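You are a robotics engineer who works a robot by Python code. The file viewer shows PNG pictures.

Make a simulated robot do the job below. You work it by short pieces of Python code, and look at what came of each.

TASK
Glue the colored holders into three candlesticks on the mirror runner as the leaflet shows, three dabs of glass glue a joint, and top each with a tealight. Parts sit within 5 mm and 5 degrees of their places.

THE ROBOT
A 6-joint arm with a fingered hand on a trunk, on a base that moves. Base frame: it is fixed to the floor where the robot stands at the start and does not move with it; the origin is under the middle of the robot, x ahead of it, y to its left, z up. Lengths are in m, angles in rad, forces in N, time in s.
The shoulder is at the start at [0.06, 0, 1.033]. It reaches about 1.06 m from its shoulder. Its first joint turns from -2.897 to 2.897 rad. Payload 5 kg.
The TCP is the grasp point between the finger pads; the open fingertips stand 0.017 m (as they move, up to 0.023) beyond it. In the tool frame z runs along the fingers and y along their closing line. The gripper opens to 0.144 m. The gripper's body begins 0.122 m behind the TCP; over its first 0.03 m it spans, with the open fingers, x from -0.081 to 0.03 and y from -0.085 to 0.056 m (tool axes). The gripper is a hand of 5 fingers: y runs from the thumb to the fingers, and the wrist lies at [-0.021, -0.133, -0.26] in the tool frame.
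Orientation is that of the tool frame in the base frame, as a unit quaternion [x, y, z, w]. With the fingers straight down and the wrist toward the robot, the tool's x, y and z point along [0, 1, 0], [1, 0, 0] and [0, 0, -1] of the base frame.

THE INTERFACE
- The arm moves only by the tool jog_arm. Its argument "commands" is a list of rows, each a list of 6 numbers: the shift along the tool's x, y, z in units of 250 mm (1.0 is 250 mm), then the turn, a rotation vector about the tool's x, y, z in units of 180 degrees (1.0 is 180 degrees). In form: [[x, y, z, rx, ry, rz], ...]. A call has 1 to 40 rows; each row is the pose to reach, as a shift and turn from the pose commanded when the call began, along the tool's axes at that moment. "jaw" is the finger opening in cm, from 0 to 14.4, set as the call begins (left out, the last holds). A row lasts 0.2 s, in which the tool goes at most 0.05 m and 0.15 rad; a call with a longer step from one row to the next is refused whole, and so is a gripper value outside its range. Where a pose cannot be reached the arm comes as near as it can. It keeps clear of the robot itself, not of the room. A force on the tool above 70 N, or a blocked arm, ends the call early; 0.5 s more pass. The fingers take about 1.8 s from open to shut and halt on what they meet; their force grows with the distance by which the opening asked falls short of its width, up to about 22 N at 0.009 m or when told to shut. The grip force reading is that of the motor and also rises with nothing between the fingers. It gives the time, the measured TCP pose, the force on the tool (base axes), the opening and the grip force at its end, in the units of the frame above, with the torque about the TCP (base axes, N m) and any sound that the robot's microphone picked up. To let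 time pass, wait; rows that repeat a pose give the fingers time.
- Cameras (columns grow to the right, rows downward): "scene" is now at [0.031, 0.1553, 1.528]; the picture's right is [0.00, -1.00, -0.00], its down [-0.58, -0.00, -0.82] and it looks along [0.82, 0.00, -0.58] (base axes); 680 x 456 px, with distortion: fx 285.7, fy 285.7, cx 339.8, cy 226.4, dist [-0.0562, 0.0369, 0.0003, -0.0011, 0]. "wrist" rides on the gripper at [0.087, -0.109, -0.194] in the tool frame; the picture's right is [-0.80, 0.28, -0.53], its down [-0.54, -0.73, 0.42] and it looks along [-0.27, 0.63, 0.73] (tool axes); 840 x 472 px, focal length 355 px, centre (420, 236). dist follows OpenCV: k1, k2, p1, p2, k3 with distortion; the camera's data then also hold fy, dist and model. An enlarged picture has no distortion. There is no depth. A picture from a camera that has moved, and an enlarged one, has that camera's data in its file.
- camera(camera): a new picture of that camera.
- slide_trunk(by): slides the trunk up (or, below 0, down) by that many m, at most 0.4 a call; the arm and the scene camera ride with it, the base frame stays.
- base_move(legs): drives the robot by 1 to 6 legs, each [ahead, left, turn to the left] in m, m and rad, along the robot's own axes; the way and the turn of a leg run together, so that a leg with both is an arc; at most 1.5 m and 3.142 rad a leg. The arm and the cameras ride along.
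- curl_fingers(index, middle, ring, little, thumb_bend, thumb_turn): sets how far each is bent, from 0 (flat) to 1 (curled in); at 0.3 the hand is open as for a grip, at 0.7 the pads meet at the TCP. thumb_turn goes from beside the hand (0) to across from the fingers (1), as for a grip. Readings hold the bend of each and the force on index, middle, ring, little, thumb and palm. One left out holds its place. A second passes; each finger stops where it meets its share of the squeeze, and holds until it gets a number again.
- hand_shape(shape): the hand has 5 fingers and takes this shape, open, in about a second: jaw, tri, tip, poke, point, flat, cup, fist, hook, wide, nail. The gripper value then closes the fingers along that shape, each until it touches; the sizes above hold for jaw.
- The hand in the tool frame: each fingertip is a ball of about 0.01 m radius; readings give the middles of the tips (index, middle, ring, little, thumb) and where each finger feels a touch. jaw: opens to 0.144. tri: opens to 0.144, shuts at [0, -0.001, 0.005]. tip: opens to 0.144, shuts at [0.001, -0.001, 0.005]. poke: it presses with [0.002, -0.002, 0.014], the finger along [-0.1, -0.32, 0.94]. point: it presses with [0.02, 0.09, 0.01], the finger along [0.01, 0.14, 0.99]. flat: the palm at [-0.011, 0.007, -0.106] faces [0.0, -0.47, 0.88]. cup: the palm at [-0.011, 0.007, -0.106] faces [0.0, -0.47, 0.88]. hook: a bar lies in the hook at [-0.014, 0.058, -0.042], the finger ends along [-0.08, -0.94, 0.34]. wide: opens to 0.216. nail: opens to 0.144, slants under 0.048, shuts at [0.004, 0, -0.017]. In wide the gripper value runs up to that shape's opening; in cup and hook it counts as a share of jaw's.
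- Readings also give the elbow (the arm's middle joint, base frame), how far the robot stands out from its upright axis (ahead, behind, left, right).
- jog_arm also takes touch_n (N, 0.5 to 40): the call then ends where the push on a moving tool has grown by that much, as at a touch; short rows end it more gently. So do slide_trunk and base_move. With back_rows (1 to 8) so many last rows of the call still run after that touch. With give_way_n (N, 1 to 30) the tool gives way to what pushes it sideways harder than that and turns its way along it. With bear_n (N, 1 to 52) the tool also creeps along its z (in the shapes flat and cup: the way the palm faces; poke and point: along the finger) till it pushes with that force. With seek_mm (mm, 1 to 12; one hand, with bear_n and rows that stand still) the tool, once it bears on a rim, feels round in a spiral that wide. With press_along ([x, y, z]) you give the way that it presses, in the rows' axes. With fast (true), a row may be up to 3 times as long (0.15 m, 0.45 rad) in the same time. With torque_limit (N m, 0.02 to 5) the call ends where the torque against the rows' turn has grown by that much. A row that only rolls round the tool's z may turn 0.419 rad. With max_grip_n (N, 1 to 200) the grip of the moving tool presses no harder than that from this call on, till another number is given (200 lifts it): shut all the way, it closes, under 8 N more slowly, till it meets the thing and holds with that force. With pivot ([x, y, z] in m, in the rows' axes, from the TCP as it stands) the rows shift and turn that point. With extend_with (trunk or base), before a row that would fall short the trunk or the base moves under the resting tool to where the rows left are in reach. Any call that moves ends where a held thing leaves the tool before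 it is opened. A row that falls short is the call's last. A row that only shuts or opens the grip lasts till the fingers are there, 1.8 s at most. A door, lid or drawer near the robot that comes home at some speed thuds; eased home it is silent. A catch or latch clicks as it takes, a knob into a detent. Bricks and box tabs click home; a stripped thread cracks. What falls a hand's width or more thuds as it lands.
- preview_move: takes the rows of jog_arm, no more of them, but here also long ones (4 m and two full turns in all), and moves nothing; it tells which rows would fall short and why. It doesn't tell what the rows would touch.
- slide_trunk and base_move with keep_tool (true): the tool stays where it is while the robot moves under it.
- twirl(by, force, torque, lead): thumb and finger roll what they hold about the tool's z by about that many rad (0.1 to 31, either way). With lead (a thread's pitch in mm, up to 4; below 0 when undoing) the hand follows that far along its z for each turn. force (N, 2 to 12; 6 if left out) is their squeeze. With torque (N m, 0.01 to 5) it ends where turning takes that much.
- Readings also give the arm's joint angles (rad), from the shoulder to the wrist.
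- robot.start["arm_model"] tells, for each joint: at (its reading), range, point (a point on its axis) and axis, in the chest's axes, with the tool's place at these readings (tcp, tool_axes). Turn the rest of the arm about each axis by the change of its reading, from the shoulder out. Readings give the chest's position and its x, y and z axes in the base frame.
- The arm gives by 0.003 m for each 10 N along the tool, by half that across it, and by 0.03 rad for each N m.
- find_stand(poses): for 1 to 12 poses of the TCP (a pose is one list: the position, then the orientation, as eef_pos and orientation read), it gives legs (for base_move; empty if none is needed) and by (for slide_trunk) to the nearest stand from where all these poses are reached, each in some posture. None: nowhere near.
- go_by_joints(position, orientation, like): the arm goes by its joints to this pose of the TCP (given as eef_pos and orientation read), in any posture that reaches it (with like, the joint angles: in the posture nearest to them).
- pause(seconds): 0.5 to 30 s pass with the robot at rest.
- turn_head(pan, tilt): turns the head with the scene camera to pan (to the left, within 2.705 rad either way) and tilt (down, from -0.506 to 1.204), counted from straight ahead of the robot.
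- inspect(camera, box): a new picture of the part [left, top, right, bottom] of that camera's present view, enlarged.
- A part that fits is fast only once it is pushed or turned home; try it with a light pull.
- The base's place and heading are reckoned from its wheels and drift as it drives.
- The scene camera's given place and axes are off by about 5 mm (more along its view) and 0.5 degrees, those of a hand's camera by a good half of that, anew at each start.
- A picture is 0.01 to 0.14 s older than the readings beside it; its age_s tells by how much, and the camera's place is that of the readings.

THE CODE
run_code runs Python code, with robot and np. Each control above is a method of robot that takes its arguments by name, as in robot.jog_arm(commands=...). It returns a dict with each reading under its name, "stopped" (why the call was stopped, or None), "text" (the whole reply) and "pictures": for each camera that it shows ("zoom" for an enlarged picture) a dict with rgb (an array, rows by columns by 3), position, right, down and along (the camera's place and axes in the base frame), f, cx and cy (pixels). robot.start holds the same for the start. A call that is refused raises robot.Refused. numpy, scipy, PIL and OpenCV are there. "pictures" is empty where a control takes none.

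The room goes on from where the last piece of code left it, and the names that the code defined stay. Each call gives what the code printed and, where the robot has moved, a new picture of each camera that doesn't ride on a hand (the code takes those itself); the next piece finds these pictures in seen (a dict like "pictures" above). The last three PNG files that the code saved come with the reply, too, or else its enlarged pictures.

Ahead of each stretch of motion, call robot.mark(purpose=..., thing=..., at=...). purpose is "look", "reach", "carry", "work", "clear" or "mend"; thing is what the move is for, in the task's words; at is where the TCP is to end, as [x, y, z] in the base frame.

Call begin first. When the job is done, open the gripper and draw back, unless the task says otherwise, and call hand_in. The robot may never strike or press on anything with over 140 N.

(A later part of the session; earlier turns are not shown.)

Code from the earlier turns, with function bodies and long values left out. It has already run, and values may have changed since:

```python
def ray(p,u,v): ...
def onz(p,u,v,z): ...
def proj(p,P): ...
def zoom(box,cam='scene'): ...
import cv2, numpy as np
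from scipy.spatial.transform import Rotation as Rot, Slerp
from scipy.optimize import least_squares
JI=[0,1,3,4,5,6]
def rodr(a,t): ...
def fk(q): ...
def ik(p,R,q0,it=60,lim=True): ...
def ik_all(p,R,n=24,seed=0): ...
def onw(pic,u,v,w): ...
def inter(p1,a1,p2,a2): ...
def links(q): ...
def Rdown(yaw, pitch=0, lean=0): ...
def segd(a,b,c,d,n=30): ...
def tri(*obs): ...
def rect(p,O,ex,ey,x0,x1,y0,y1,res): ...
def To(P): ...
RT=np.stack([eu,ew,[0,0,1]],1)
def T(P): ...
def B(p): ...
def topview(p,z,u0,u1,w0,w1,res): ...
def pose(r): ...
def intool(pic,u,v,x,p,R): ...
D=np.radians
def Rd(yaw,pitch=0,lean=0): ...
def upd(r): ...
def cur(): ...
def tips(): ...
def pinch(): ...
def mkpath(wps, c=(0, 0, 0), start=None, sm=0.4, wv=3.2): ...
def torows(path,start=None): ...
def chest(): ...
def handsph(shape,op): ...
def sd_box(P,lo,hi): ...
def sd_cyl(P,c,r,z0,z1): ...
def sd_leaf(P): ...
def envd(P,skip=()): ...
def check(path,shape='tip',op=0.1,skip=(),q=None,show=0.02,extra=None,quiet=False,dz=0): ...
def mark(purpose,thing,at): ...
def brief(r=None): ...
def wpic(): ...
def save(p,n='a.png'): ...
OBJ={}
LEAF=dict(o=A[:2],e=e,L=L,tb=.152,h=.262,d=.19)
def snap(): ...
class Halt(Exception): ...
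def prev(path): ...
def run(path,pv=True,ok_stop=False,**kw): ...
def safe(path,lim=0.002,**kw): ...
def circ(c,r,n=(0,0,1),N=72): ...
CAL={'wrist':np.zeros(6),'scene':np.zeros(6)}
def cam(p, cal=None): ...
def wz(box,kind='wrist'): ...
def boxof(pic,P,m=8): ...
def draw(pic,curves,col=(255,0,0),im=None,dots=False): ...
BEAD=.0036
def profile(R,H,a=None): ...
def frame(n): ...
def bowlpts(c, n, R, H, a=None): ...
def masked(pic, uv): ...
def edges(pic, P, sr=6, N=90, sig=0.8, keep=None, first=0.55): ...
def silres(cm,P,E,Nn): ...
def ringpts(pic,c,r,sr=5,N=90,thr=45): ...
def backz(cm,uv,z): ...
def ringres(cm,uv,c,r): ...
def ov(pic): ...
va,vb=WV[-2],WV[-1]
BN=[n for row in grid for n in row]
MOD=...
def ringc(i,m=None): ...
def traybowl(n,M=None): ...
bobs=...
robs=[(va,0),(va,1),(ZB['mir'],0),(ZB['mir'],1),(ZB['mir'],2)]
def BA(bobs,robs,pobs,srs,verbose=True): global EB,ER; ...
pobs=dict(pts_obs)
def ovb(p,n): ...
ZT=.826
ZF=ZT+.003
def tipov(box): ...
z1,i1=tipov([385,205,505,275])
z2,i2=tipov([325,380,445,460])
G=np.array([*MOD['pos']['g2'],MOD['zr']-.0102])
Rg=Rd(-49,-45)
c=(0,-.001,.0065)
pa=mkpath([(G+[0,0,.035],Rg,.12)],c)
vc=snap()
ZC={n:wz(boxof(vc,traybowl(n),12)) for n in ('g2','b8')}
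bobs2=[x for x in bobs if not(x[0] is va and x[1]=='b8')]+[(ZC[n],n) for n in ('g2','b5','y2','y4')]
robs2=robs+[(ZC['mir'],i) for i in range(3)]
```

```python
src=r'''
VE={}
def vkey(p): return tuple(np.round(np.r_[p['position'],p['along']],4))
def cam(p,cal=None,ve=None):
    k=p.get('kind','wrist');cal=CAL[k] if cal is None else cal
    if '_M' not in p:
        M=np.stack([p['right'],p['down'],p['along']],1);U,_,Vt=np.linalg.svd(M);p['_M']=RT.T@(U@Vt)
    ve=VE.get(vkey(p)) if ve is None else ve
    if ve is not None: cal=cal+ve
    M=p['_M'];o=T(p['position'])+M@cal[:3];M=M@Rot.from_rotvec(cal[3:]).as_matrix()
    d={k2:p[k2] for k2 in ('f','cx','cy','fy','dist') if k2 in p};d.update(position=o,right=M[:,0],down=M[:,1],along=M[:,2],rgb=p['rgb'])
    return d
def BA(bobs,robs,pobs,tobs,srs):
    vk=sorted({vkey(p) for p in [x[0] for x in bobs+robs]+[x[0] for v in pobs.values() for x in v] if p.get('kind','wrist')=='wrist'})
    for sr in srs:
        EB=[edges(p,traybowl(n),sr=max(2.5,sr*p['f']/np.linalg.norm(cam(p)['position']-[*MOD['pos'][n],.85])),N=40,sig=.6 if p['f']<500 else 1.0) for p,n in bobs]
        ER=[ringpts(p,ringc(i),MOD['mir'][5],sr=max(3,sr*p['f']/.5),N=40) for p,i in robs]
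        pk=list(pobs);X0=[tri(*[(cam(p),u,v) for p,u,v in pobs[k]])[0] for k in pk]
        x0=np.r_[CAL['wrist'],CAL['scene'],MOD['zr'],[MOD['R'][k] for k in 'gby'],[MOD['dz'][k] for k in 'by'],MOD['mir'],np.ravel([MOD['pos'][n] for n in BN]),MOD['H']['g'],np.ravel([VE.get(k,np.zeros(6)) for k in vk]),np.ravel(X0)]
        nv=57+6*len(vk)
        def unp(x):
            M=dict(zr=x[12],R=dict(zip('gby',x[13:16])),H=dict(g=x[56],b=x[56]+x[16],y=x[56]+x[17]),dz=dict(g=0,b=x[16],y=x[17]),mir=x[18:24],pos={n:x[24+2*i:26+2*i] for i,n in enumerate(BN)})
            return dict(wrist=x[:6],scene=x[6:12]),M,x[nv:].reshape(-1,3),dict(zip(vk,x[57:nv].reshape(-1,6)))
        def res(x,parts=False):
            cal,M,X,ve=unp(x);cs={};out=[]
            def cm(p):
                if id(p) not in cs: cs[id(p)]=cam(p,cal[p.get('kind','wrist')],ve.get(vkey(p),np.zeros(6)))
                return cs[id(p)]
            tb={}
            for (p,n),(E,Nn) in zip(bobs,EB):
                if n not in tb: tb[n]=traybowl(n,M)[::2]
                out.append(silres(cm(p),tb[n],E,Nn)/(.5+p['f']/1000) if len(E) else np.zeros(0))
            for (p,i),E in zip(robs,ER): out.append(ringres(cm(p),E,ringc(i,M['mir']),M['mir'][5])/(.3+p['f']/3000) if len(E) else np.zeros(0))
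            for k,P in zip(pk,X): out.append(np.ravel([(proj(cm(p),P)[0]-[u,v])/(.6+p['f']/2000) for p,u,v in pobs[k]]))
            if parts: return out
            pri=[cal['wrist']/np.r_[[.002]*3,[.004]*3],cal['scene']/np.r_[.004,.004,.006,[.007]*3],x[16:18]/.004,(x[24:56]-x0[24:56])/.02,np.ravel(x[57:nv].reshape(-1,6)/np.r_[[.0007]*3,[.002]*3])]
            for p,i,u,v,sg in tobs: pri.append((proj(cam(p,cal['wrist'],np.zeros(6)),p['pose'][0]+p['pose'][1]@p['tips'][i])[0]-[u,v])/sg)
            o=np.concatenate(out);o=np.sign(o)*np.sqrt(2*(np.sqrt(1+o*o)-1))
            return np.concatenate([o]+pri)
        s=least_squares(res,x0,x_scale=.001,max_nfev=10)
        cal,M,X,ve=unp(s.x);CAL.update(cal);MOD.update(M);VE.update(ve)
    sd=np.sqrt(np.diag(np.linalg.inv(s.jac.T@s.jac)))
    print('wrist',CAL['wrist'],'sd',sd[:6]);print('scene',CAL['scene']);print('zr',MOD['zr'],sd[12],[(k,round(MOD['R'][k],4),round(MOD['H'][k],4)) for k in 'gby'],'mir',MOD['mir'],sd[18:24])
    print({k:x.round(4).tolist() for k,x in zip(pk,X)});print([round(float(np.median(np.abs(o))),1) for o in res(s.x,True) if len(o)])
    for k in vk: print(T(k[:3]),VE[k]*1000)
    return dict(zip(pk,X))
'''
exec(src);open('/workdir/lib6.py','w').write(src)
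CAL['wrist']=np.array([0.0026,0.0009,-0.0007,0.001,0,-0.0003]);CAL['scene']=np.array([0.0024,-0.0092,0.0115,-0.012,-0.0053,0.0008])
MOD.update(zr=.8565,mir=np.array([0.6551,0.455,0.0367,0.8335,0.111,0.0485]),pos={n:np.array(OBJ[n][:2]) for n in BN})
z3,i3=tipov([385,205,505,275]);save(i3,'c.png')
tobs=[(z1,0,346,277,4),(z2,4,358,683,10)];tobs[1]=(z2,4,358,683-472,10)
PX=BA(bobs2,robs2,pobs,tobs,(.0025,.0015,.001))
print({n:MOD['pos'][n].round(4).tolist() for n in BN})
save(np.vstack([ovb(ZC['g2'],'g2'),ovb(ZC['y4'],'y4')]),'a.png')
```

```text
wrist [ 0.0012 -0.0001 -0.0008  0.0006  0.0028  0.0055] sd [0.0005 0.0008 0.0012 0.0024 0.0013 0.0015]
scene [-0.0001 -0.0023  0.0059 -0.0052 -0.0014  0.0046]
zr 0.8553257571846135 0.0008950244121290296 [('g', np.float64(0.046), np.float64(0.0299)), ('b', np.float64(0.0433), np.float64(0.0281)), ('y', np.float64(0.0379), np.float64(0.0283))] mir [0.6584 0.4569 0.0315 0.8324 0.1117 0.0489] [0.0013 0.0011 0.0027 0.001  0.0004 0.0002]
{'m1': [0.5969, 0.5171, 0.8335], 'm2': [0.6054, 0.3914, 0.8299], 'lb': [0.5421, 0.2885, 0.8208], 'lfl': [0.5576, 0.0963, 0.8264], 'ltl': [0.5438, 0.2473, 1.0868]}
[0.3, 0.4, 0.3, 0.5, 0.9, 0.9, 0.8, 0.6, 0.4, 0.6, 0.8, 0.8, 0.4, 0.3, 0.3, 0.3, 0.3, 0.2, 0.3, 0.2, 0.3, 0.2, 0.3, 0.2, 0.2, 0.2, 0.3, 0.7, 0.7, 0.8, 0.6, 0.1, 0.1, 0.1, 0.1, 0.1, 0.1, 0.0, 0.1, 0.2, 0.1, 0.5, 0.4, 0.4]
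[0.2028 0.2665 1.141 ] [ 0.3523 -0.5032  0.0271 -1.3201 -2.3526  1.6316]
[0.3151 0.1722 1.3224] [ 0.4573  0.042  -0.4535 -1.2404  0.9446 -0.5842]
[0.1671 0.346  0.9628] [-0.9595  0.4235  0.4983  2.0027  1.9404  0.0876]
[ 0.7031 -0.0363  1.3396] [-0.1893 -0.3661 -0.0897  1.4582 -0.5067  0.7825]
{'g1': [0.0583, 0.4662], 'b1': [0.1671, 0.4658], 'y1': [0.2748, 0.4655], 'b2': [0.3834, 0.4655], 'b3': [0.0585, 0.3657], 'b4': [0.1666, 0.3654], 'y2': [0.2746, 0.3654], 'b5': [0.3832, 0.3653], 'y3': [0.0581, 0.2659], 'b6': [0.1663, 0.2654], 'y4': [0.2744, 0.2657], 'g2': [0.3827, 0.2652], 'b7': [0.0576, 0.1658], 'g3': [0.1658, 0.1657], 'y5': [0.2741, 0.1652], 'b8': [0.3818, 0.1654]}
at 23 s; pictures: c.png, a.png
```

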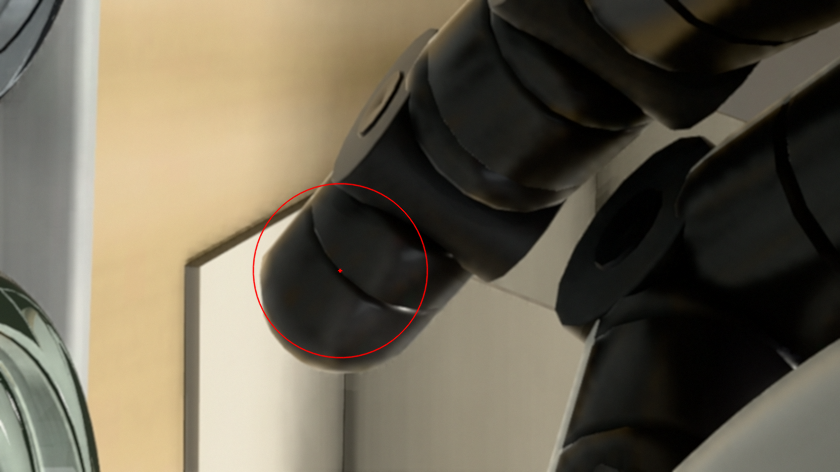

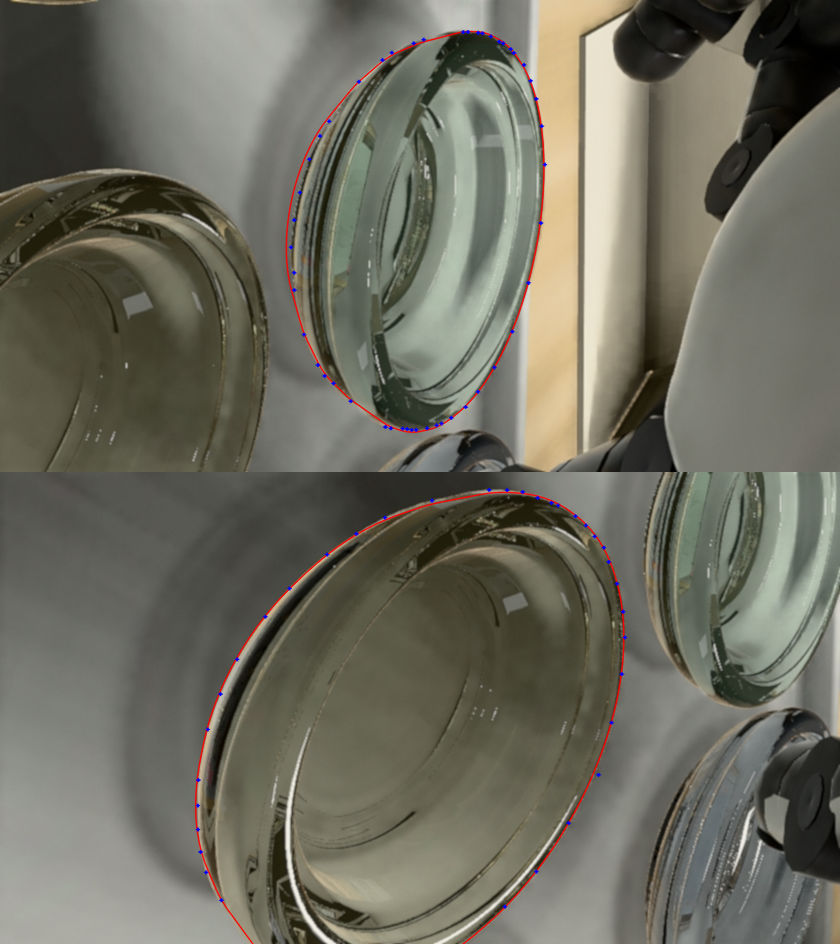

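```python
ZT=.8245;ZF=.827
for n in BN: OBJ[n]=[*MOD['pos'][n],MOD['R'][n[0]],ZF,MOD['zr']+MOD['dz'][n[0]]]
MOD['H']=dict(g=.0285,b=.027,y=.0265)
MIR=[(.597,.39,ZT),(.947,.53,ZT+.008)]
G=np.array([*MOD['pos']['g2'],MOD['zr']-.0105]);c=(0,-.0005,.005)
pa=mkpath([(G,Rg,.03)],c,sm=.2);safe(pa,op=.102,skip=('g2',),lim=0)
r=run(pa,touch_n=3,ok_stop=True);brief()
r=upd(robot.jog_arm(commands=[[0]*6],jaw=0,max_grip_n=8));brief();print(r['text'])
vd=snap();zd=wz([300,190,540,472]);save(zd,'a.png')
```

```text
rows 8 ikerr 0.0000 maxdq 0.01 q_end [-0.64  1.29  0.83 -1.43  2.12  0.65] |q6|min 2.12 {'table': (0.0089, 'itip', 7), 'trayrim': (0.0039, 'itip', 7), 'b5': (0.0036, 'iDIP', 7), 'y4': (0.0077, 'tIP', 7)}
t 25.5 tcp [0.3828 0.2689 0.8482] pinch [0.3847 0.2666 0.8451] F [0.1265 0.2898 0.7   ] M [-0.0074  0.0067 -0.01  ] open 0.0971 ff [0.0, 0.0, 0.0, 0.0, 0.0, 0.0] tips [-0.0002  0.0614  0.0043] [ 0.0003 -0.0616  0.0042] q [-0.634  1.288  0.84  -1.429  2.108  0.661]
  > joints allow a turn about the tool's z of: [0.175, -2.443]
t 26.8 tcp [0.3826 0.269  0.8481] pinch [0.3834 0.2655 0.8443] F [-1.0477  1.0781  0.4   ] M [-0.0364  0.0193 -0.03  ] open 0.0825 ff [7.6, 0.1, 0.0, 0.1, 7.5, 0.0] tips [0.0001 0.0509 0.0059] [ 0.0008 -0.0543  0.0039] q [-0.634  1.288  0.84  -1.429  2.107  0.663]
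  > mean force: [-0.1, 0.06, 0.02]
  > touch: [[-0.0023, 0.0438, 0.0041], -, -, -, [-0.0018, -0.0456, 0.0018]]
  > joints allow a turn about the tool's z of: [0.175, -2.443]
time: 26.8
eef_pos: [0.7954, 0.1717, 0.8481]
orientation: [0.692, 0.614, -0.284, 0.252]
wrist_force: [0.1, 1.5, 0.4]
mean force: [-0.1, 0.06, 0.02]
torque: [-0.01, 0.04, -0.03]
opening: 0.0825
gripper_force: 8.3
shape: tip
bend: [0.47, 0.97, 0.98, 0.99, 0.47, 0.99]
finger forces: [7.6, 0.1, 0.0, 0.1, 7.5, 0.0]
fingertips: [[0.0001, 0.0509, 0.0059], [-0.0128, -0.0065, -0.0743], [-0.0358, -0.0101, -0.0848], [-0.0513, -0.0114, -0.0942], [0.0008, -0.0543, 0.0039]]
touch: [[-0.0023, 0.0438, 0.0041], -, -, -, [-0.0018, -0.0456, 0.0018]]
joint angles: [-0.634, 1.288, 0.0, 0.84, -1.429, 2.107, 0.663]
elbow: [0.6079, -0.0082, 1.2346]
joints allow a turn about the tool's z of: [0.175, -2.443]
trunk travel left (down, up): [-0.581, 0.009]
robot x, y, heading: [0.4951, -0.3911, 0.74]
stands out: [0.717, 0.319, 0.483, 0.319]
chest position: [0.4964, -0.3904, 1.1727]
chest axes: [[0.7404, 0.6722, -0.0015], [-0.6722, 0.7404, -0.0017], [0.0, 0.0023, 1.0]]
head pan, tilt: [-0.002, 0.881]
at 27 s; pictures: scene, a.png
```

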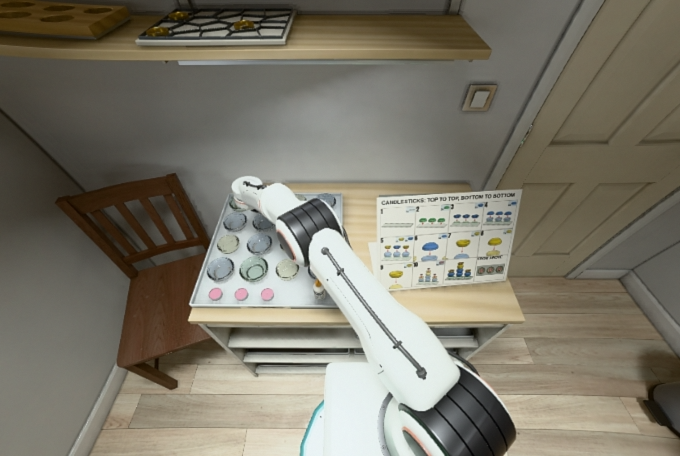

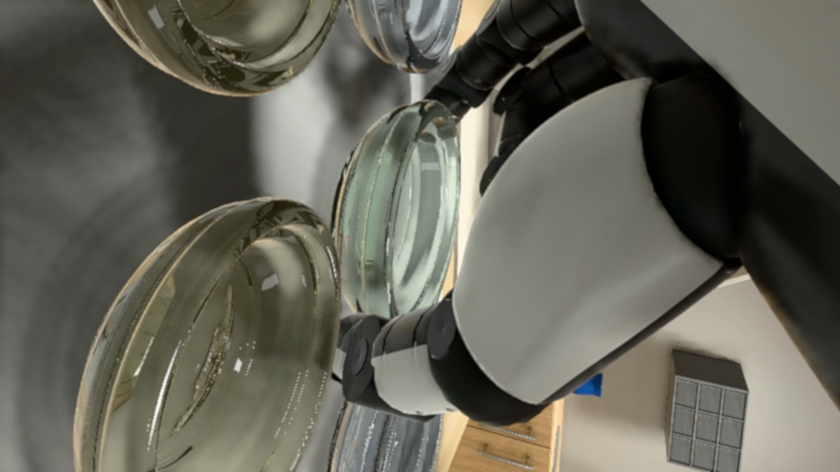

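```python
def flippath(F,yaw,k,th0=60,ph0=105,start=None,c=None,m=.0065,phe=177,zs=None,ex=1.35,v=.035):
    # F: where the pinch ends (u,w); the holder rolls over its rim while the hand rights itself
    zs=ZT if zs is None else zs
    a=.004;rho=MOD['R'][k]-a;d=-Rd(yaw)[:,0]
    ph=np.linspace(ph0,phe,13);P=D(ph)
    h=a+rho*np.sin(P)-m*np.cos(P);s=a*P-(rho*np.cos(P)+m*np.sin(P));s=(s-s[-1])*ex
    th=np.interp(ph,[ph0,122,140,165,phe],[th0,th0-6,36,6,0])
    return [(np.r_[F[0],F[1],zs+hh]+d*ss,Rd(yaw,t),v,.55) for hh,ss,t in zip(h,s,th)]
c=pinch();print(c)
for yaw,F in ((-90,(.525,.41)),(-80,(.522,.42)),(-100,(.522,.41))):
    fw=flippath(F,yaw,'g')
    pa=mkpath([(G+[0,0,.055],Rg,.08),(np.array([.47,.39,.95]),Rd((yaw-49)/2,5),.2),(fw[0][0]+[0,0,.04],Rd(yaw,52),.2),(fw[0][0]+[0,0,.012],fw[0][1],.08)],c)
    o=check(pa,op=.086,skip=('g2',),show=.035)
    print(prev(pa))
    pb=mkpath(fw,c,start=pa[-1],sm=.2)
    o2=check(pb,op=.086,skip=('g2',),q=o['q'],show=.035)
print(np.round(o['Q'][:,JI],2))
```

```text
[ 0.0005 -0.0017  0.0049]
rows 23 ikerr 0.1697 maxdq 0.24 q_end [-0.38  0.95  1.72 -2.12  1.17  3.  ] |q6|min 0.98 {'table': (0.0128, 'itip', 0), 'leaflet': (0.0229, 'side2', 22), 'trayrim': (0.0086, 'itip', 0), 'b5': (0.0065, 'iDIP', 0), 'y4': (0.014, 'tIP', 0), 'b8': (0.0216, 'ttip', 0)}
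would fall short: row 19, 20, 21, 22, 23 (row 19: joint 6 at its end (1 is at the shoulder); short by 0.015 m and 0.14 rad; another posture of the arm reaches the last pose; with extend_with the robot looks for a place from which the rows are in reach)
rows 15 ikerr 0.1733 maxdq 0.21 q_end [-0.3   1.08  1.1  -1.08  1.49  1.74] |q6|min 1.00 {'table': (0.0006, 'itip', 14), 'leaflet': (0.008, 'side1', 5), 'mirror': (0.0075, 'itip', 14), 'trayrim': (0.0137, 'ttip', 12)}
rows 22 ikerr 0.2068 maxdq 0.28 q_end [-0.33  0.91  1.8  -2.35  1.07  3.  ] |q6|min 0.84 {'table': (0.013, 'itip', 0), 'leaflet': (0.021, 'side2', 21), 'mirror': (0.0336, 'lPIP', 21), 'trayrim': (0.0086, 'itip', 0), 'b2': (0.0348, 'ttip', 21), 'b5': (0.0066, 'iDIP', 0), 'y4': (0.0141, 'tIP', 0), 'b8': (0.0216, 'ttip', 0)}
would fall short: row 17, 18, 19, 20, 21, 22 (row 17: joint 6 at its end (1 is at the shoulder); short by 0.005 m and 0.052 rad; another posture of the arm reaches the last pose; with extend_with the robot looks for a place from which the rows are in reach)
rows 15 ikerr 0.2101 maxdq 0.24 q_end [-0.3   1.04  1.17 -1.09  1.35  1.7 ] |q6|min 0.86 {'table': (0.0006, 'itip', 14), 'leaflet': (0.0086, 'side2', 4), 'mirror': (0.0112, 'itip', 14), 'trayrim': (0.0106, 'ttip', 11), 'b2': (0.029, 'ttip', 2)}
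rows 23 ikerr 0.1246 maxdq 0.21 q_end [-0.42  1.01  1.57 -1.91  1.29  3.  ] |q6|min 1.13 {'table': (0.013, 'itip', 0), 'leaflet': (0.0231, 'side1', 22), 'trayrim': (0.0086, 'itip', 0), 'b5': (0.0066, 'iDIP', 0), 'y4': (0.0141, 'tIP', 0), 'b8': (0.0216, 'ttip', 0)}
would fall short: row 19, 20, 21, 22, 23 (row 19: joint 6 at its end (1 is at the shoulder); short by 0.007 m and 0.07 rad; another posture of the arm reaches the last pose; with extend_with the robot looks for a place from which the rows are in reach)
rows 15 ikerr 0.1280 maxdq 0.19 q_end [-0.3   1.16  0.94 -1.08  1.68  1.74] |q6|min 1.17 {'table': (0.0006, 'itip', 14), 'leaflet': (0.0086, 'side1', 5), 'mirror': (0.0114, 'itip', 14), 'trayrim': (0.0114, 'ttip', 14)}
[[-0.63  1.28  0.85 -1.43  2.11  0.66]
 [-0.63  1.25  0.86 -1.44  2.12  0.65]
 [-0.63  1.22  0.88 -1.45  2.14  0.62]
 [-0.63  1.19  0.89 -1.46  2.15  0.62]
 [-0.61  1.14  0.94 -1.42  2.1   0.7 ]
 [-0.58  1.07  1.02 -1.35  1.99  0.85]
 [-0.55  1.    1.1  -1.29  1.87  1.01]
 [-0.52  0.94  1.17 -1.23  1.76  1.16]
 [-0.48  0.88  1.24 -1.19  1.65  1.3 ]
 [-0.45  0.83  1.3  -1.15  1.54  1.45]
 [-0.42  0.78  1.36 -1.13  1.43  1.59]
 [-0.4   0.74  1.42 -1.12  1.33  1.75]
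 [-0.39  0.73  1.48 -1.16  1.24  1.94]
 [-0.4   0.73  1.53 -1.24  1.18  2.16]
 [-0.4   0.74  1.57 -1.33  1.15  2.37]
 [-0.4   0.76  1.59 -1.42  1.13  2.58]
 [-0.4   0.8   1.6  -1.53  1.14  2.78]
 [-0.41  0.85  1.59 -1.62  1.17  2.97]
 [-0.41  0.9   1.57 -1.71  1.21  3.  ]
 [-0.41  0.94  1.57 -1.78  1.23  3.  ]
 [-0.42  0.98  1.57 -1.85  1.26  3.  ]
 [-0.42  1.    1.57 -1.9   1.28  3.  ]
 [-0.42  1.01  1.57 -1.91  1.29  3.  ]]
at 27 s; pictures: scene
```

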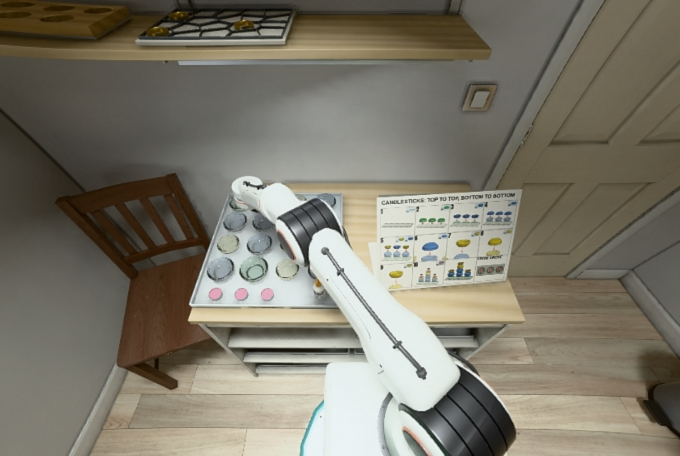

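```python
C,Rc=chest()
def sols(p,R,c=(0,0,0),dz=0):
    C,Rc=chest();return [s for s in ik_all(Rc.T@(np.array(p)-R@np.array(c)-C-[0,0,dz]),Rc.T@R,n=14)]
def wrapsols(p,R):
    C,Rc=chest();out=[];rs=np.random.RandomState(0);pc=Rc.T@(np.array(p)-C)
    for i in range(8):
        q0=rs.uniform(-2.5,2.5,7);q0[:4]=[-np.arctan2(pc[1],pc[0]),.8,0,1.4]
        q,e=ik(pc,Rc.T@R,q0,lim=False);q=(q+np.pi)%(2*np.pi)-np.pi
        if e<1e-3 and q[3]>0.03 and abs(q[0])<2 and not any(np.abs(q-o).max()<.02 for o in out): out.append(q)
    return [np.round(o[JI],2).tolist() for o in sorted(out,key=lambda o:-o[5])]
print('pick',wrapsols(G,Rg))
for yaw in (-80,-90,-110,-125,-140,-160):
    for th in (60,30,0): print('flip',yaw,th,wrapsols([.525,.45,.87],Rd(yaw,th)))
for i in range(3):
    for yaw in (-30,-60): print('ring',i,yaw,wrapsols(ringc(i)+[0,0,.017],Rd(yaw)))
```

```text
pick [[-0.64, 1.29, 0.85, -1.42, 2.1, 0.67], [-0.64, 1.29, 0.85, -3.13, -2.1, -1.03]]
flip -80 60 [[-0.34, 0.94, 1.84, -2.38, 1.11, -2.55], [-0.34, 0.94, 1.84, 1.36, -1.11, 1.19]]
flip -80 30 [[-0.31, 0.84, 1.62, -1.51, 0.87, 2.69], [-0.31, 0.84, 1.62, 2.09, -0.87, 0.0]]
flip -80 0 [[-0.29, 1.08, 1.01, -1.1, 1.45, 1.57], [-0.29, 1.08, 1.01, 2.87, -1.45, -0.73]]
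flip -90 60 [[-0.4, 0.98, 1.72, -2.12, 1.19, -2.7], [-0.4, 0.98, 1.72, 1.67, -1.19, 1.09]]
flip -90 30 [[-0.35, 0.9, 1.5, -1.4, 1.05, 2.63], [-0.35, 0.9, 1.5, 2.31, -1.05, 0.05]]
flip -90 0 [[-0.29, 1.18, 0.84, -1.12, 1.65, 1.57], [-0.29, 1.18, 0.84, 3.01, -1.65, -0.58]]
flip -110 60 [[-0.47, 1.13, 1.38, -1.76, 1.45, -3.01], [-0.47, 1.13, 1.38, 2.22, -1.45, 0.97]]
flip -110 30 [[-0.38, 1.06, 1.18, -1.28, 1.44, 2.52], [-0.38, 1.06, 1.18, 2.69, -1.44, 0.2]]
flip -110 0 []
flip -125 60 [[-0.48, 1.3, 1.0, -1.65, 1.77, 3.02], [-0.48, 1.3, 1.0, 2.58, -1.77, 0.97]]
flip -125 30 [[-0.38, 1.25, 0.83, -1.29, 1.79, 2.41], [-0.38, 1.24, 0.83, 2.97, -1.79, 0.38]]
flip -125 0 []
flip -140 60 []
flip -140 30 []
flip -140 0 []
flip -160 60 []
flip -160 30 []
flip -160 0 []
ring 0 -30 [[0.02, 0.84, 1.54, -1.14, 0.4, 1.33], [0.02, 0.84, 1.54, 2.2, -0.4, -1.61]]
ring 0 -60 [[-0.07, 0.94, 1.35, -1.13, 0.89, 1.53], [-0.07, 0.94, 1.35, 2.48, -0.89, -1.14]]
ring 1 -30 [[0.2, 0.87, 1.47, -0.92, 0.3, 1.01], [0.2, 0.87, 1.47, 2.37, -0.3, -1.98]]
ring 1 -60 [[0.11, 0.95, 1.33, -1.11, 0.77, 1.43], [0.11, 0.95, 1.33, 2.43, -0.77, -1.31]]
ring 2 -30 [[0.37, 0.96, 1.31, -0.45, 0.29, 0.43], [0.37, 0.96, 1.31, 2.83, -0.29, -2.57]]
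ring 2 -60 [[0.27, 1.02, 1.2, -1.02, 0.7, 1.23], [0.27, 1.02, 1.2, 2.49, -0.7, -1.55]]
at 27 s; pictures: none, as the robot has not moved
```

```python
res=[]
for yaw in (-122,-128,-134,-140,-146):
  for F in [(u,w) for u in (.51,.525) for w in (.35,.375,.40)]:
    fw=flippath(F,yaw,'g',th0=62,ph0=107)
    pth=[(p-R@c,R) for p,R,_,_ in fw]
    o=check(pth,op=.086,skip=('g2','table'),q=[-.5,1.3,0,1,-1.65,1.77,2.9],quiet=True)
    m=sorted(o['best'].items(),key=lambda kv:kv[1][0])[:2]
    print(yaw,F,'err %.3f'%o['err'],'q7max %.2f q4min %.2f'%(o['Q'][:,6].max(),o['Q'][:,3].min()),m)
```

```text
-122 (0.51, 0.35) err 0.088 q7max 3.00 q4min 1.01 [('trayrim', (0.0063, 'ttip', 12)), ('leaflet', (0.0085, 'rPIP', 5))]
-122 (0.51, 0.375) err 0.069 q7max 3.00 q4min 0.83 [('trayrim', (0.0063, 'ttip', 12)), ('leaflet', (0.0221, 'back1', 0))]
-122 (0.51, 0.4) err 0.047 q7max 3.00 q4min 0.57 [('trayrim', (0.0063, 'ttip', 12)), ('b5', (0.0205, 'side2', 0))]
-122 (0.525, 0.35) err 0.095 q7max 3.00 q4min 1.04 [('leaflet', (-0.0009, 'back1', 0)), ('trayrim', (0.0211, 'side2', 0))]
-122 (0.525, 0.375) err 0.076 q7max 3.00 q4min 0.86 [('leaflet', (0.0101, 'back1', 2)), ('trayrim', (0.0211, 'side2', 0))]
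-122 (0.525, 0.4) err 0.055 q7max 3.00 q4min 0.63 [('mirror', (0.0182, 'itip', 8)), ('trayrim', (0.0211, 'side2', 0))]
-128 (0.51, 0.35) err 0.064 q7max 3.00 q4min 0.94 [('trayrim', (0.0093, 'ttip', 12)), ('leaflet', (0.0118, 'rPIP', 3))]
-128 (0.51, 0.375) err 0.042 q7max 3.00 q4min 0.73 [('trayrim', (0.0093, 'ttip', 12)), ('b5', (0.0246, 'side2', 0))]
-128 (0.51, 0.4) err 0.018 q7max 3.00 q4min 0.37 [('trayrim', (0.0093, 'ttip', 12)), ('b5', (0.015, 'side2', 0))]
-128 (0.525, 0.35) err 0.071 q7max 3.00 q4min 0.97 [('leaflet', (0.0016, 'rPIP', 6)), ('trayrim', (0.0209, 'side2', 0))]
-128 (0.525, 0.375) err 0.050 q7max 3.00 q4min 0.77 [('leaflet', (0.0171, 'back1', 0)), ('trayrim', (0.0209, 'side2', 0))]
-128 (0.525, 0.4) err 0.026 q7max 3.00 q4min 0.47 [('mirror', (0.0205, 'itip', 6)), ('trayrim', (0.0209, 'side2', 0))]
-134 (0.51, 0.35) err 0.039 q7max 3.00 q4min 0.86 [('trayrim', (0.0128, 'ttip', 12)), ('leaflet', (0.0145, 'rPIP', 2))]
-134 (0.51, 0.375) err 0.013 q7max 3.00 q4min 0.63 [('trayrim', (0.0128, 'ttip', 12)), ('b5', (0.018, 'side2', 0))]
-134 (0.51, 0.4) err 0.019 q7max 2.95 q4min 0.20 [('b5', (0.0119, 'side2', 0)), ('trayrim', (0.0128, 'ttip', 12))]
-134 (0.525, 0.35) err 0.046 q7max 3.00 q4min 0.90 [('leaflet', (0.0049, 'rPIP', 4)), ('trayrim', (0.0211, 'side2', 0))]
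-134 (0.525, 0.375) err 0.022 q7max 3.00 q4min 0.68 [('trayrim', (0.0211, 'side2', 0)), ('leaflet', (0.0241, 'back1', 0))]
-134 (0.525, 0.4) err 0.004 q7max 2.98 q4min 0.20 [('b5', (0.016, 'side2', 0)), ('trayrim', (0.0211, 'side2', 0))]
-140 (0.51, 0.35) err 0.010 q7max 3.00 q4min 0.79 [('trayrim', (0.0125, 'side1', 0)), ('leaflet', (0.0127, 'itip', 12))]
-140 (0.51, 0.375) err 0.000 q7max 2.93 q4min 0.51 [('trayrim', (0.0125, 'side1', 0)), ('b5', (0.0134, 'side2', 0))]
-140 (0.51, 0.4) err 0.030 q7max 2.80 q4min 0.27 [('b5', (0.0114, 'side2', 0)), ('trayrim', (0.0125, 'side1', 0))]
-140 (0.525, 0.35) err 0.019 q7max 3.00 q4min 0.83 [('leaflet', (0.0077, 'rPIP', 3)), ('trayrim', (0.0191, 'side1', 0))]
-140 (0.525, 0.375) err 0.000 q7max 2.97 q4min 0.57 [('b5', (0.0178, 'side2', 0)), ('trayrim', (0.0191, 'side1', 0))]
-140 (0.525, 0.4) err 0.044 q7max 2.85 q4min 0.03 [('b5', (0.0127, 'side2', 0)), ('trayrim', (0.0191, 'side1', 0))]
-146 (0.51, 0.35) err 0.000 q7max 2.93 q4min 0.72 [('leaflet', (0.0098, 'itip', 12)), ('trayrim', (0.0114, 'side1', 0))]
-146 (0.51, 0.375) err 0.000 q7max 2.78 q4min 0.32 [('trayrim', (0.0114, 'side1', 0)), ('b5', (0.0114, 'side2', 0))]
-146 (0.51, 0.4) err 0.042 q7max 2.54 q4min 0.20 [('trayrim', (0.0114, 'side1', 0)), ('b5', (0.0114, 'side2', 0))]
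-146 (0.525, 0.35) err 0.000 q7max 2.96 q4min 0.76 [('leaflet', (0.0085, 'itip', 12)), ('trayrim', (0.015, 'side1', 0))]
-146 (0.525, 0.375) err 0.000 q7max 2.83 q4min 0.43 [('b5', (0.0135, 'side2', 0)), ('trayrim', (0.015, 'side1', 0))]
-146 (0.525, 0.4) err 0.040 q7max 2.63 q4min 0.08 [('b5', (0.0115, 'side2', 0)), ('trayrim', (0.015, 'side1', 0))]
at 27 s; pictures: none, as the robot has not moved
```

```python
FY=-140;FF=(.524,.38)
fw=flippath(FF,FY,'g',th0=62,ph0=107)
mark('carry','green holder',np.r_[FF,ZT+.015])
pa=mkpath([(G+[0,0,.05],Rg,.07)],c);safe(pa,op=.086,skip=('g2',))
r=run(pa);brief();print(r['text'].split('touch:')[1].split('\n')[0])
z1_=wz([300,190,540,472]);save(z1_,'a.png')
if r['finger forces'][0]>4:
    del OBJ['g2']
    pa=mkpath([(np.array([.46,.33,.945]),Rd(-100,5),.2),(fw[0][0]+[0,0,.045],Rd(FY,50),.2),(fw[0][0]+[0,0,.012],fw[0][1],.08)],c)
    o=safe(pa,op=.086,show=.035);print(o['Q'][:,6].max())
    r=run(pa);brief();print(r['text'].split('touch:')[1].split('\n')[0])
    z2_=wz([260,170,560,472]);save(z2_,'b.png');save(snap(),'c.png')
```

```text
rows 6 ikerr 0.0000 maxdq 0.02 q_end [-0.63  1.2   0.89 -1.47  2.17  0.59] |q6|min 2.10 {'table': (0.012, 'itip', 0), 'trayrim': (0.0084, 'itip', 0), 'b5': (0.006, 'iDIP', 0), 'y4': (0.0136, 'tIP', 0)}
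t 28.4 tcp [0.3808 0.2693 0.8995] pinch [0.382  0.2661 0.8956] F [-0.156   0.2751 -1.8   ] M [ 0.0193  0.0364 -0.02  ] open 0.0828 ff [7.8, 0.1, 0.0, 0.0, 7.7, 0.0] tips [0.0001 0.0509 0.0059] [ 0.0008 -0.0532  0.0042] q [-0.634  1.204  0.869 -1.482  2.189  0.578]
  > touch: [[-0.0021, 0.0445, 0.0036], -, -, -, [-0.0027, -0.0466, 0.0024]]
  > joints allow a turn about the tool's z of: [0.175, -2.443]
 [[-0.0021, 0.0445, 0.0036], -, -, -, [-0.0027, -0.0466, 0.0024]]
rows 24 ikerr 0.0000 maxdq 0.14 q_end [-0.45  1.35  0.89 -1.67  2.04  2.94] |q6|min 1.66 {'table': (0.025, 'lPIP', 23), 'leaflet': (0.0278, 'rPIP', 13), 'trayrim': (0.0288, 'side1', 23), 'b5': (0.0269, 'side2', 23)}
2.9387969416915634
t 33.7 tcp [0.563  0.4101 0.8833] pinch [0.5658 0.4142 0.8808] F [ 0.1708 -0.5575 -1.4   ] M [-0.0572  0.0112  0.01  ] open 0.0826 ff [7.9, 0.1, 0.0, 0.0, 7.8, 0.1] tips [0.0001 0.0509 0.0059] [-0.0001 -0.0535  0.0048] q [-0.45   1.34   0.902 -1.66   2.032  2.944]
  > touch: [[-0.0008, 0.0435, 0.0017], -, -, -, [-0.0023, -0.0448, 0.0019]]
  > joints allow a turn about the tool's z of: [0.0, -2.443]
 [[-0.0008, 0.0435, 0.0017], -, -, -, [-0.0023, -0.0448, 0.0019]]
at 34 s; pictures: scene, a.png, b.png, c.png
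```

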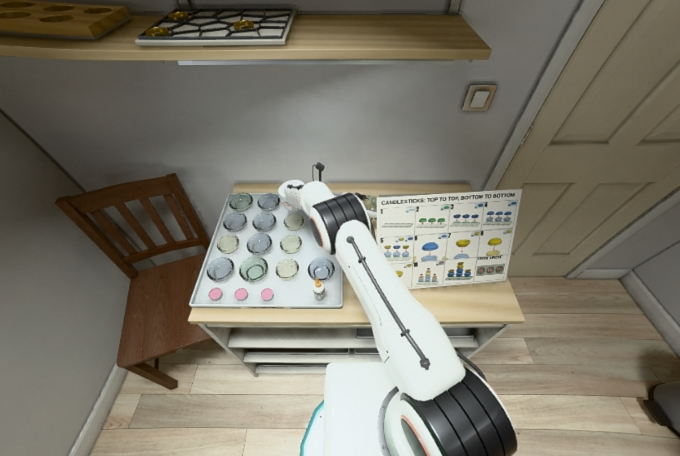

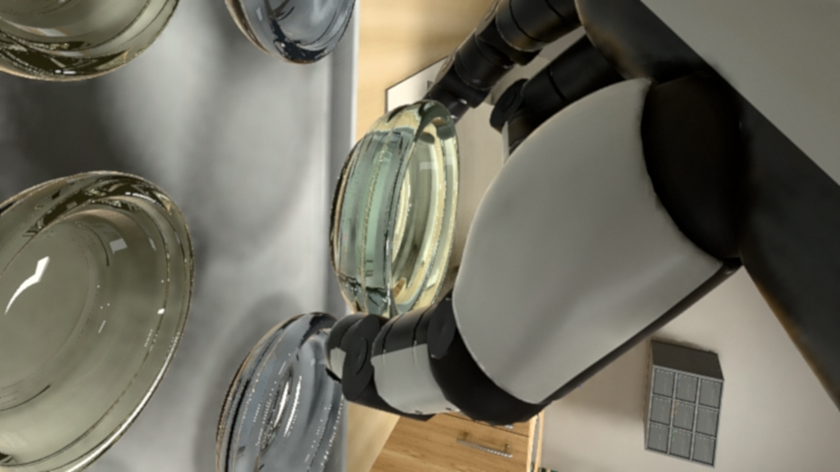

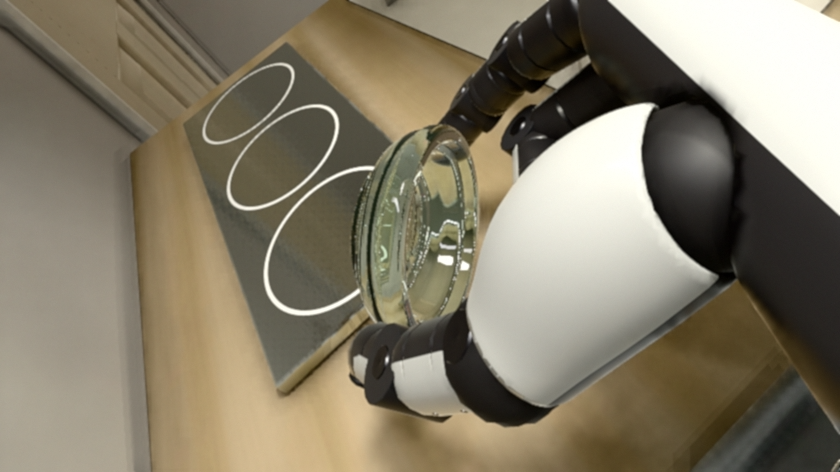

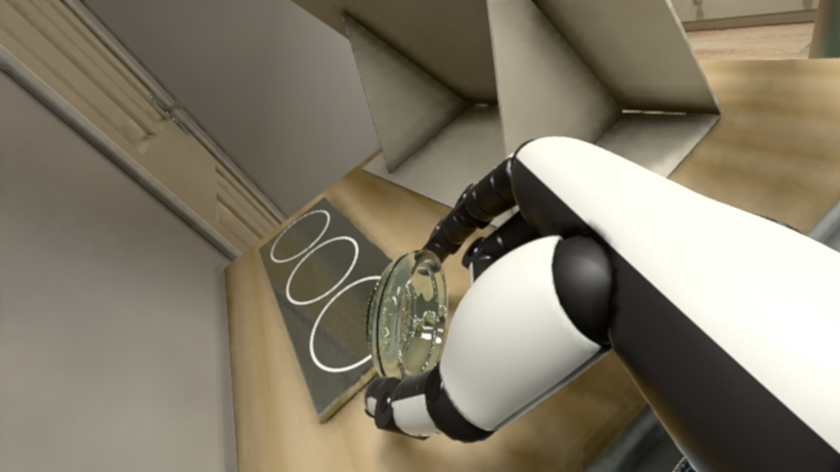

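```python
src=r'''
def hullof(pic,P):
    uv=proj(cam(pic),P);h=cv2.convexHull(uv.astype(np.float32))[:,0];return np.r_[h,h[:1]]
def heldpose(x,pic):
    # x: rim-plane middle in the tool frame (3), angle of the mouth about tool y (deg, 0 = toward the wrist), tilt toward tool y (deg)
    p,R=pic['pose'];a,b_=D(x[3]),D(x[4]);n=np.array([-np.sin(a)*np.cos(b_),np.sin(b_),-np.cos(a)*np.cos(b_)])
    return p+R@x[:3],R@n
def fitheld(pic,k,rel,m=.0105,srs=(.005,.003,.0015,.001),x0=None,sig=(.003,.0015,.003,12,3),show=True):
    t=pic['tips'];c=(t[0]+t[4])/2;Rk,Hk=MOD['R'][k],MOD['H'][k]
    def full(y): return np.r_[y[:3]+m*np.array([-np.sin(D(y[3])),0,-np.cos(D(y[3]))]),y[3:]]
    y0=np.r_[c,rel,0];y=y0.copy() if x0 is None else np.array(x0,float);cm=cam(pic);sig=np.array(sig)
    for sr in srs:
        E,Nn=edges(pic,bowlpts(*heldpose(full(y),pic),Rk,Hk),sr=max(2.5,sr*pic['f']/.24),N=120,sig=1.0)
        def f(y):
            o=silres(cm,bowlpts(*heldpose(full(y),pic),Rk,Hk),E,Nn)/(pic['f']/.24*.0006)
            return np.r_[np.sign(o)*np.sqrt(np.log1p(o*o)),(y-y0)/sig]
        s=least_squares(f,y,x_scale=sig);y=s.x
    x=full(y);cw,nw=heldpose(x,pic)
    print('held: off pinch mm',(y[:3]-c)*1000,'rel %.1f side %.1f'%(y[3],y[4]),'rim centre',cw,'mouth',nw,'n',len(E),'rms %.2f'%np.sqrt(np.mean(s.fun**2)))
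    im=draw(pic,[E],col=(0,0,255),dots=True,im=draw(pic,[hullof(pic,bowlpts(cw,nw,Rk,Hk)),circ(cw,Rk-BEAD,nw)]))
    return x,im
BEAD=.004
'''
exec(src);open('/workdir/lib7.py','w').write(src)
x1,i1=fitheld(z1_,'g',45);x2,i2=fitheld(z2_,'g',37)
save(np.vstack([i1,i2]),'a.png')
```

```text
held: off pinch mm [-0.2861 -0.4445 -2.1455] rel 46.8 side -0.6 rim centre [0.381  0.2666 0.9078] mouth [ 0.0081 -0.0279  0.9996] n 42 rms 0.47
held: off pinch mm [-0.5655 -1.119  -0.191 ] rel 41.2 side -0.5 rim centre [0.5569 0.4082 0.878 ] mouth [-0.7503 -0.6221 -0.2236] n 40 rms 0.59
at 34 s; pictures: a.png
```

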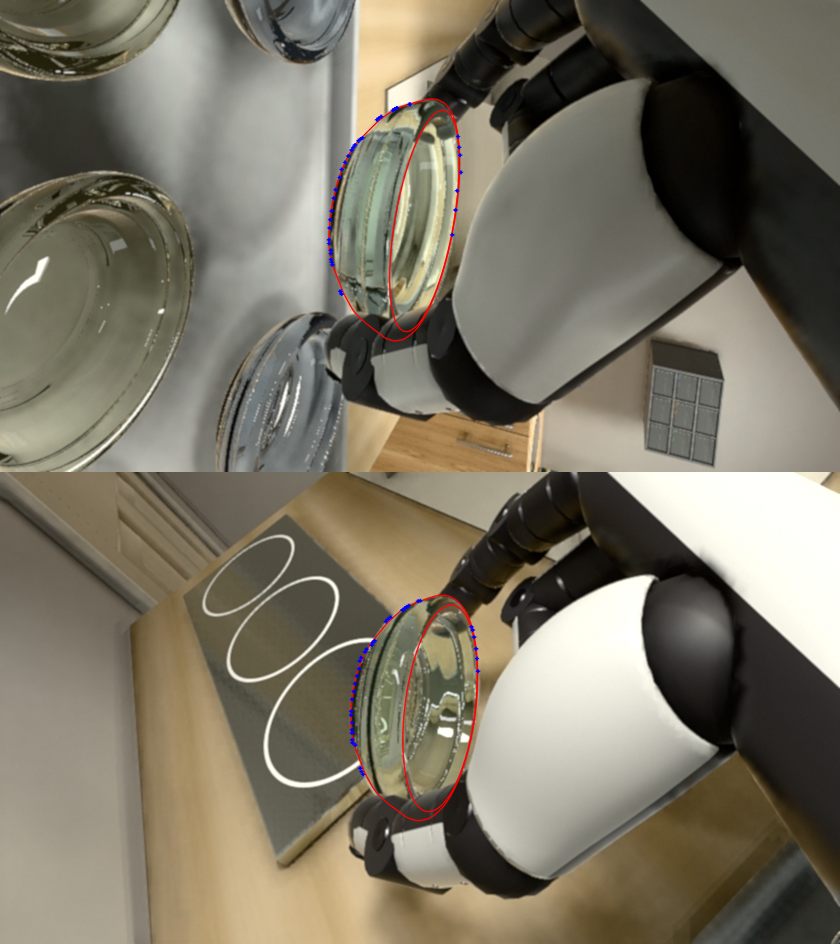

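```python
z3_=wz([330,230,480,400]);ims=[]
for rel in (28,36):
    x,i=fitheld(z3_,'g',rel,srs=(.003,.002,.001),sig=(.002,.001,.002,3,2));ims.append(i[:,200:640])
save(np.hstack([z3_['rgb'][:,200:640]]+ims),'a.png')
```

```text
held: off pinch mm [-2.8557 -1.0769  1.3514] rel 33.4 side 1.0 rim centre [0.557  0.4082 0.8767] mouth [-0.7489 -0.6567 -0.0892] n 39 rms 0.62
held: off pinch mm [-1.4826 -0.8117  0.6415] rel 38.1 side 0.2 rim centre [0.5573 0.408  0.8774] mouth [-0.7498 -0.639  -0.1718] n 37 rms 0.53
at 34 s; pictures: a.png
```

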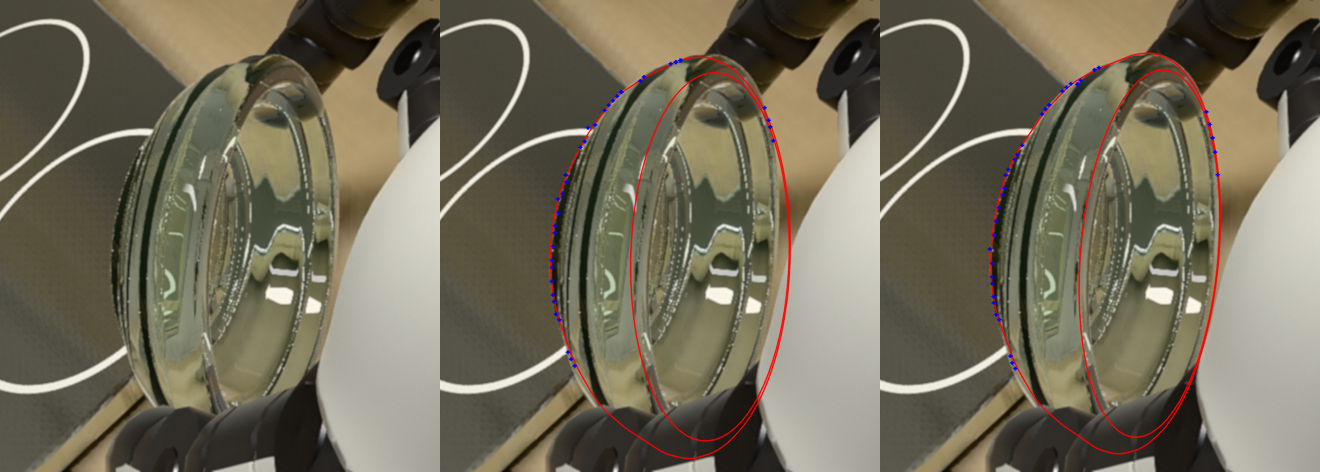

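```python
c=pinch();d=-Rd(FY)[:,0]
fw=flippath(np.array(FF)+d[:2]*.003,FY,'g',th0=61,ph0=101,zs=ZT+.001,ex=1.3)
p0=cur()[0]+cur()[1]@c;print(p0,[w[0] for w in fw[:7]])
mark('work','green holder',np.r_[FF,ZT+.016])
pa=mkpath([(fw[0][0]+[0,0,.003],fw[0][1],.03)]+fw[1:7],c,sm=.2);safe(pa,op=.086,show=.02)
r=run(pa,touch_n=8,ok_stop=True);brief();print(r['text'].split('touch:')[1].split('\n')[0])
z4_=wz([330,230,480,400]);x,i=fitheld(z4_,'g',100);save(np.hstack([z4_['rgb'][:,150:690],i[:,150:690]]),'a.png')
```

```text
[0.5658 0.4142 0.8808] [array([0.5667, 0.4159, 0.8719]), array([0.5617, 0.4116, 0.8715]), array([0.5566, 0.4074, 0.8705]), array([0.5518, 0.4033, 0.8691]), array([0.5471, 0.3994, 0.8671]), array([0.5426, 0.3956, 0.8648]), array([0.5384, 0.3921, 0.8619])]
rows 8 ikerr 0.0000 maxdq 0.09 q_end [-0.41  1.22  0.94 -1.31  1.92  2.67] |q6|min 1.92 {'table': (0.0194, 'lPIP', 1)}
stop: stopped in row 8: the force on the tool changed by as much as was asked; the commanded pose now lies on the row's line, as far along as the tool got
t 36.3 tcp [0.538  0.3922 0.8694] pinch [0.5401 0.3952 0.8659] F [0.7061 0.0369 1.6   ] M [-0.0074  0.0067  0.    ] open 0.0818 ff [7.5, 0.1, 0.0, 0.1, 6.9, 0.0] tips [0.0001 0.0509 0.0059] [ 0.0009 -0.0528  0.004 ] q [-0.415  1.227  0.939 -1.346  1.937  2.695]
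  > touch: [[-0.0011, 0.0428, 0.0043], -, -, -, [-0.0007, -0.0448, 0.0033]]
  > joints allow a turn about the tool's z of: [0.349, -3.142]
  > stopped in row 8: the force on the tool changed by as much as was asked; the commanded pose now lies on the row's line, as far along as the tool got
 [[-0.0011, 0.0428, 0.0043], -, -, -, [-0.0007, -0.0448, 0.0033]]
held: off pinch mm [ 3.9987  0.7392 -0.971 ] rel 102.2 side -0.1 rim centre [0.5375 0.392  0.861 ] mouth [-0.4735 -0.4008 -0.7843] n 12 rms 0.62
at 36 s; pictures: scene, a.png
```

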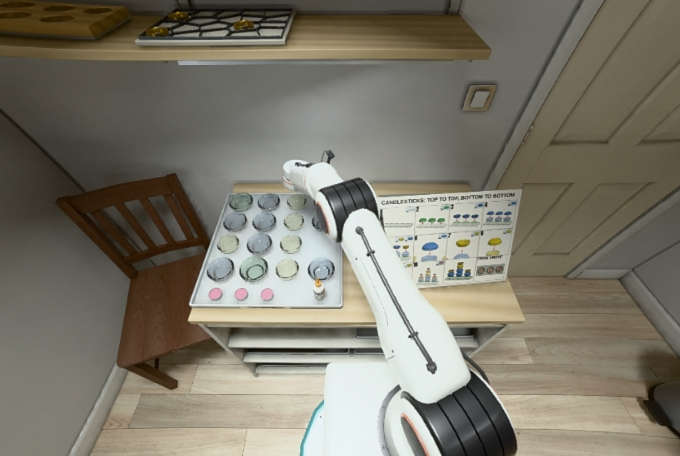

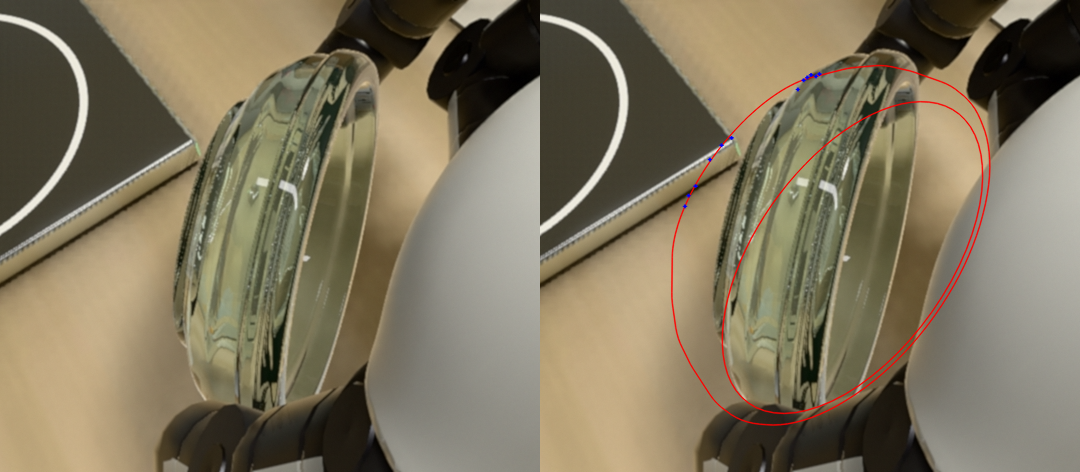

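```python
ims=[]
for rel in (62,70,78):
    x,i=fitheld(z4_,'g',rel,srs=(.005,.003,.002,.001),sig=(.003,.001,.003,5,2));ims.append(i[:,250:640])
    cw,nw=heldpose(x,z4_);print(bowlpts(cw,nw,.046,.0285)[:,2].min(),np.degrees(np.arccos(nw[2])))
save(np.hstack(ims),'a.png')
p,R=cur();print('pitch',np.degrees(np.arccos(-R[2,2])));save(snap(),'b.png')
```

```text
held: off pinch mm [-2.0073 -0.1913 -0.9195] rel 53.0 side 0.3 rim centre [0.5303 0.3872 0.8649] mouth [-0.7603 -0.6481 -0.044 ] n 36 rms 0.50
0.8191039138816555 92.52058667143436
held: off pinch mm [-1.316   0.0792 -1.4142] rel 64.0 side 1.3 rim centre [0.5309 0.3873 0.8637] mouth [-0.7282 -0.6447 -0.2327] n 27 rms 0.42
0.8198031928303929 103.45700708878017
held: off pinch mm [ 1.2934  1.5495 -6.8275] rel 82.5 side 4.5 rim centre [0.5317 0.3861 0.8664] mouth [-0.5949 -0.6059 -0.5282] n 30 rms 0.74
0.8288770314314968 121.88238900366666
pitch 39.50090716625472
at 36 s; pictures: a.png, b.png
```

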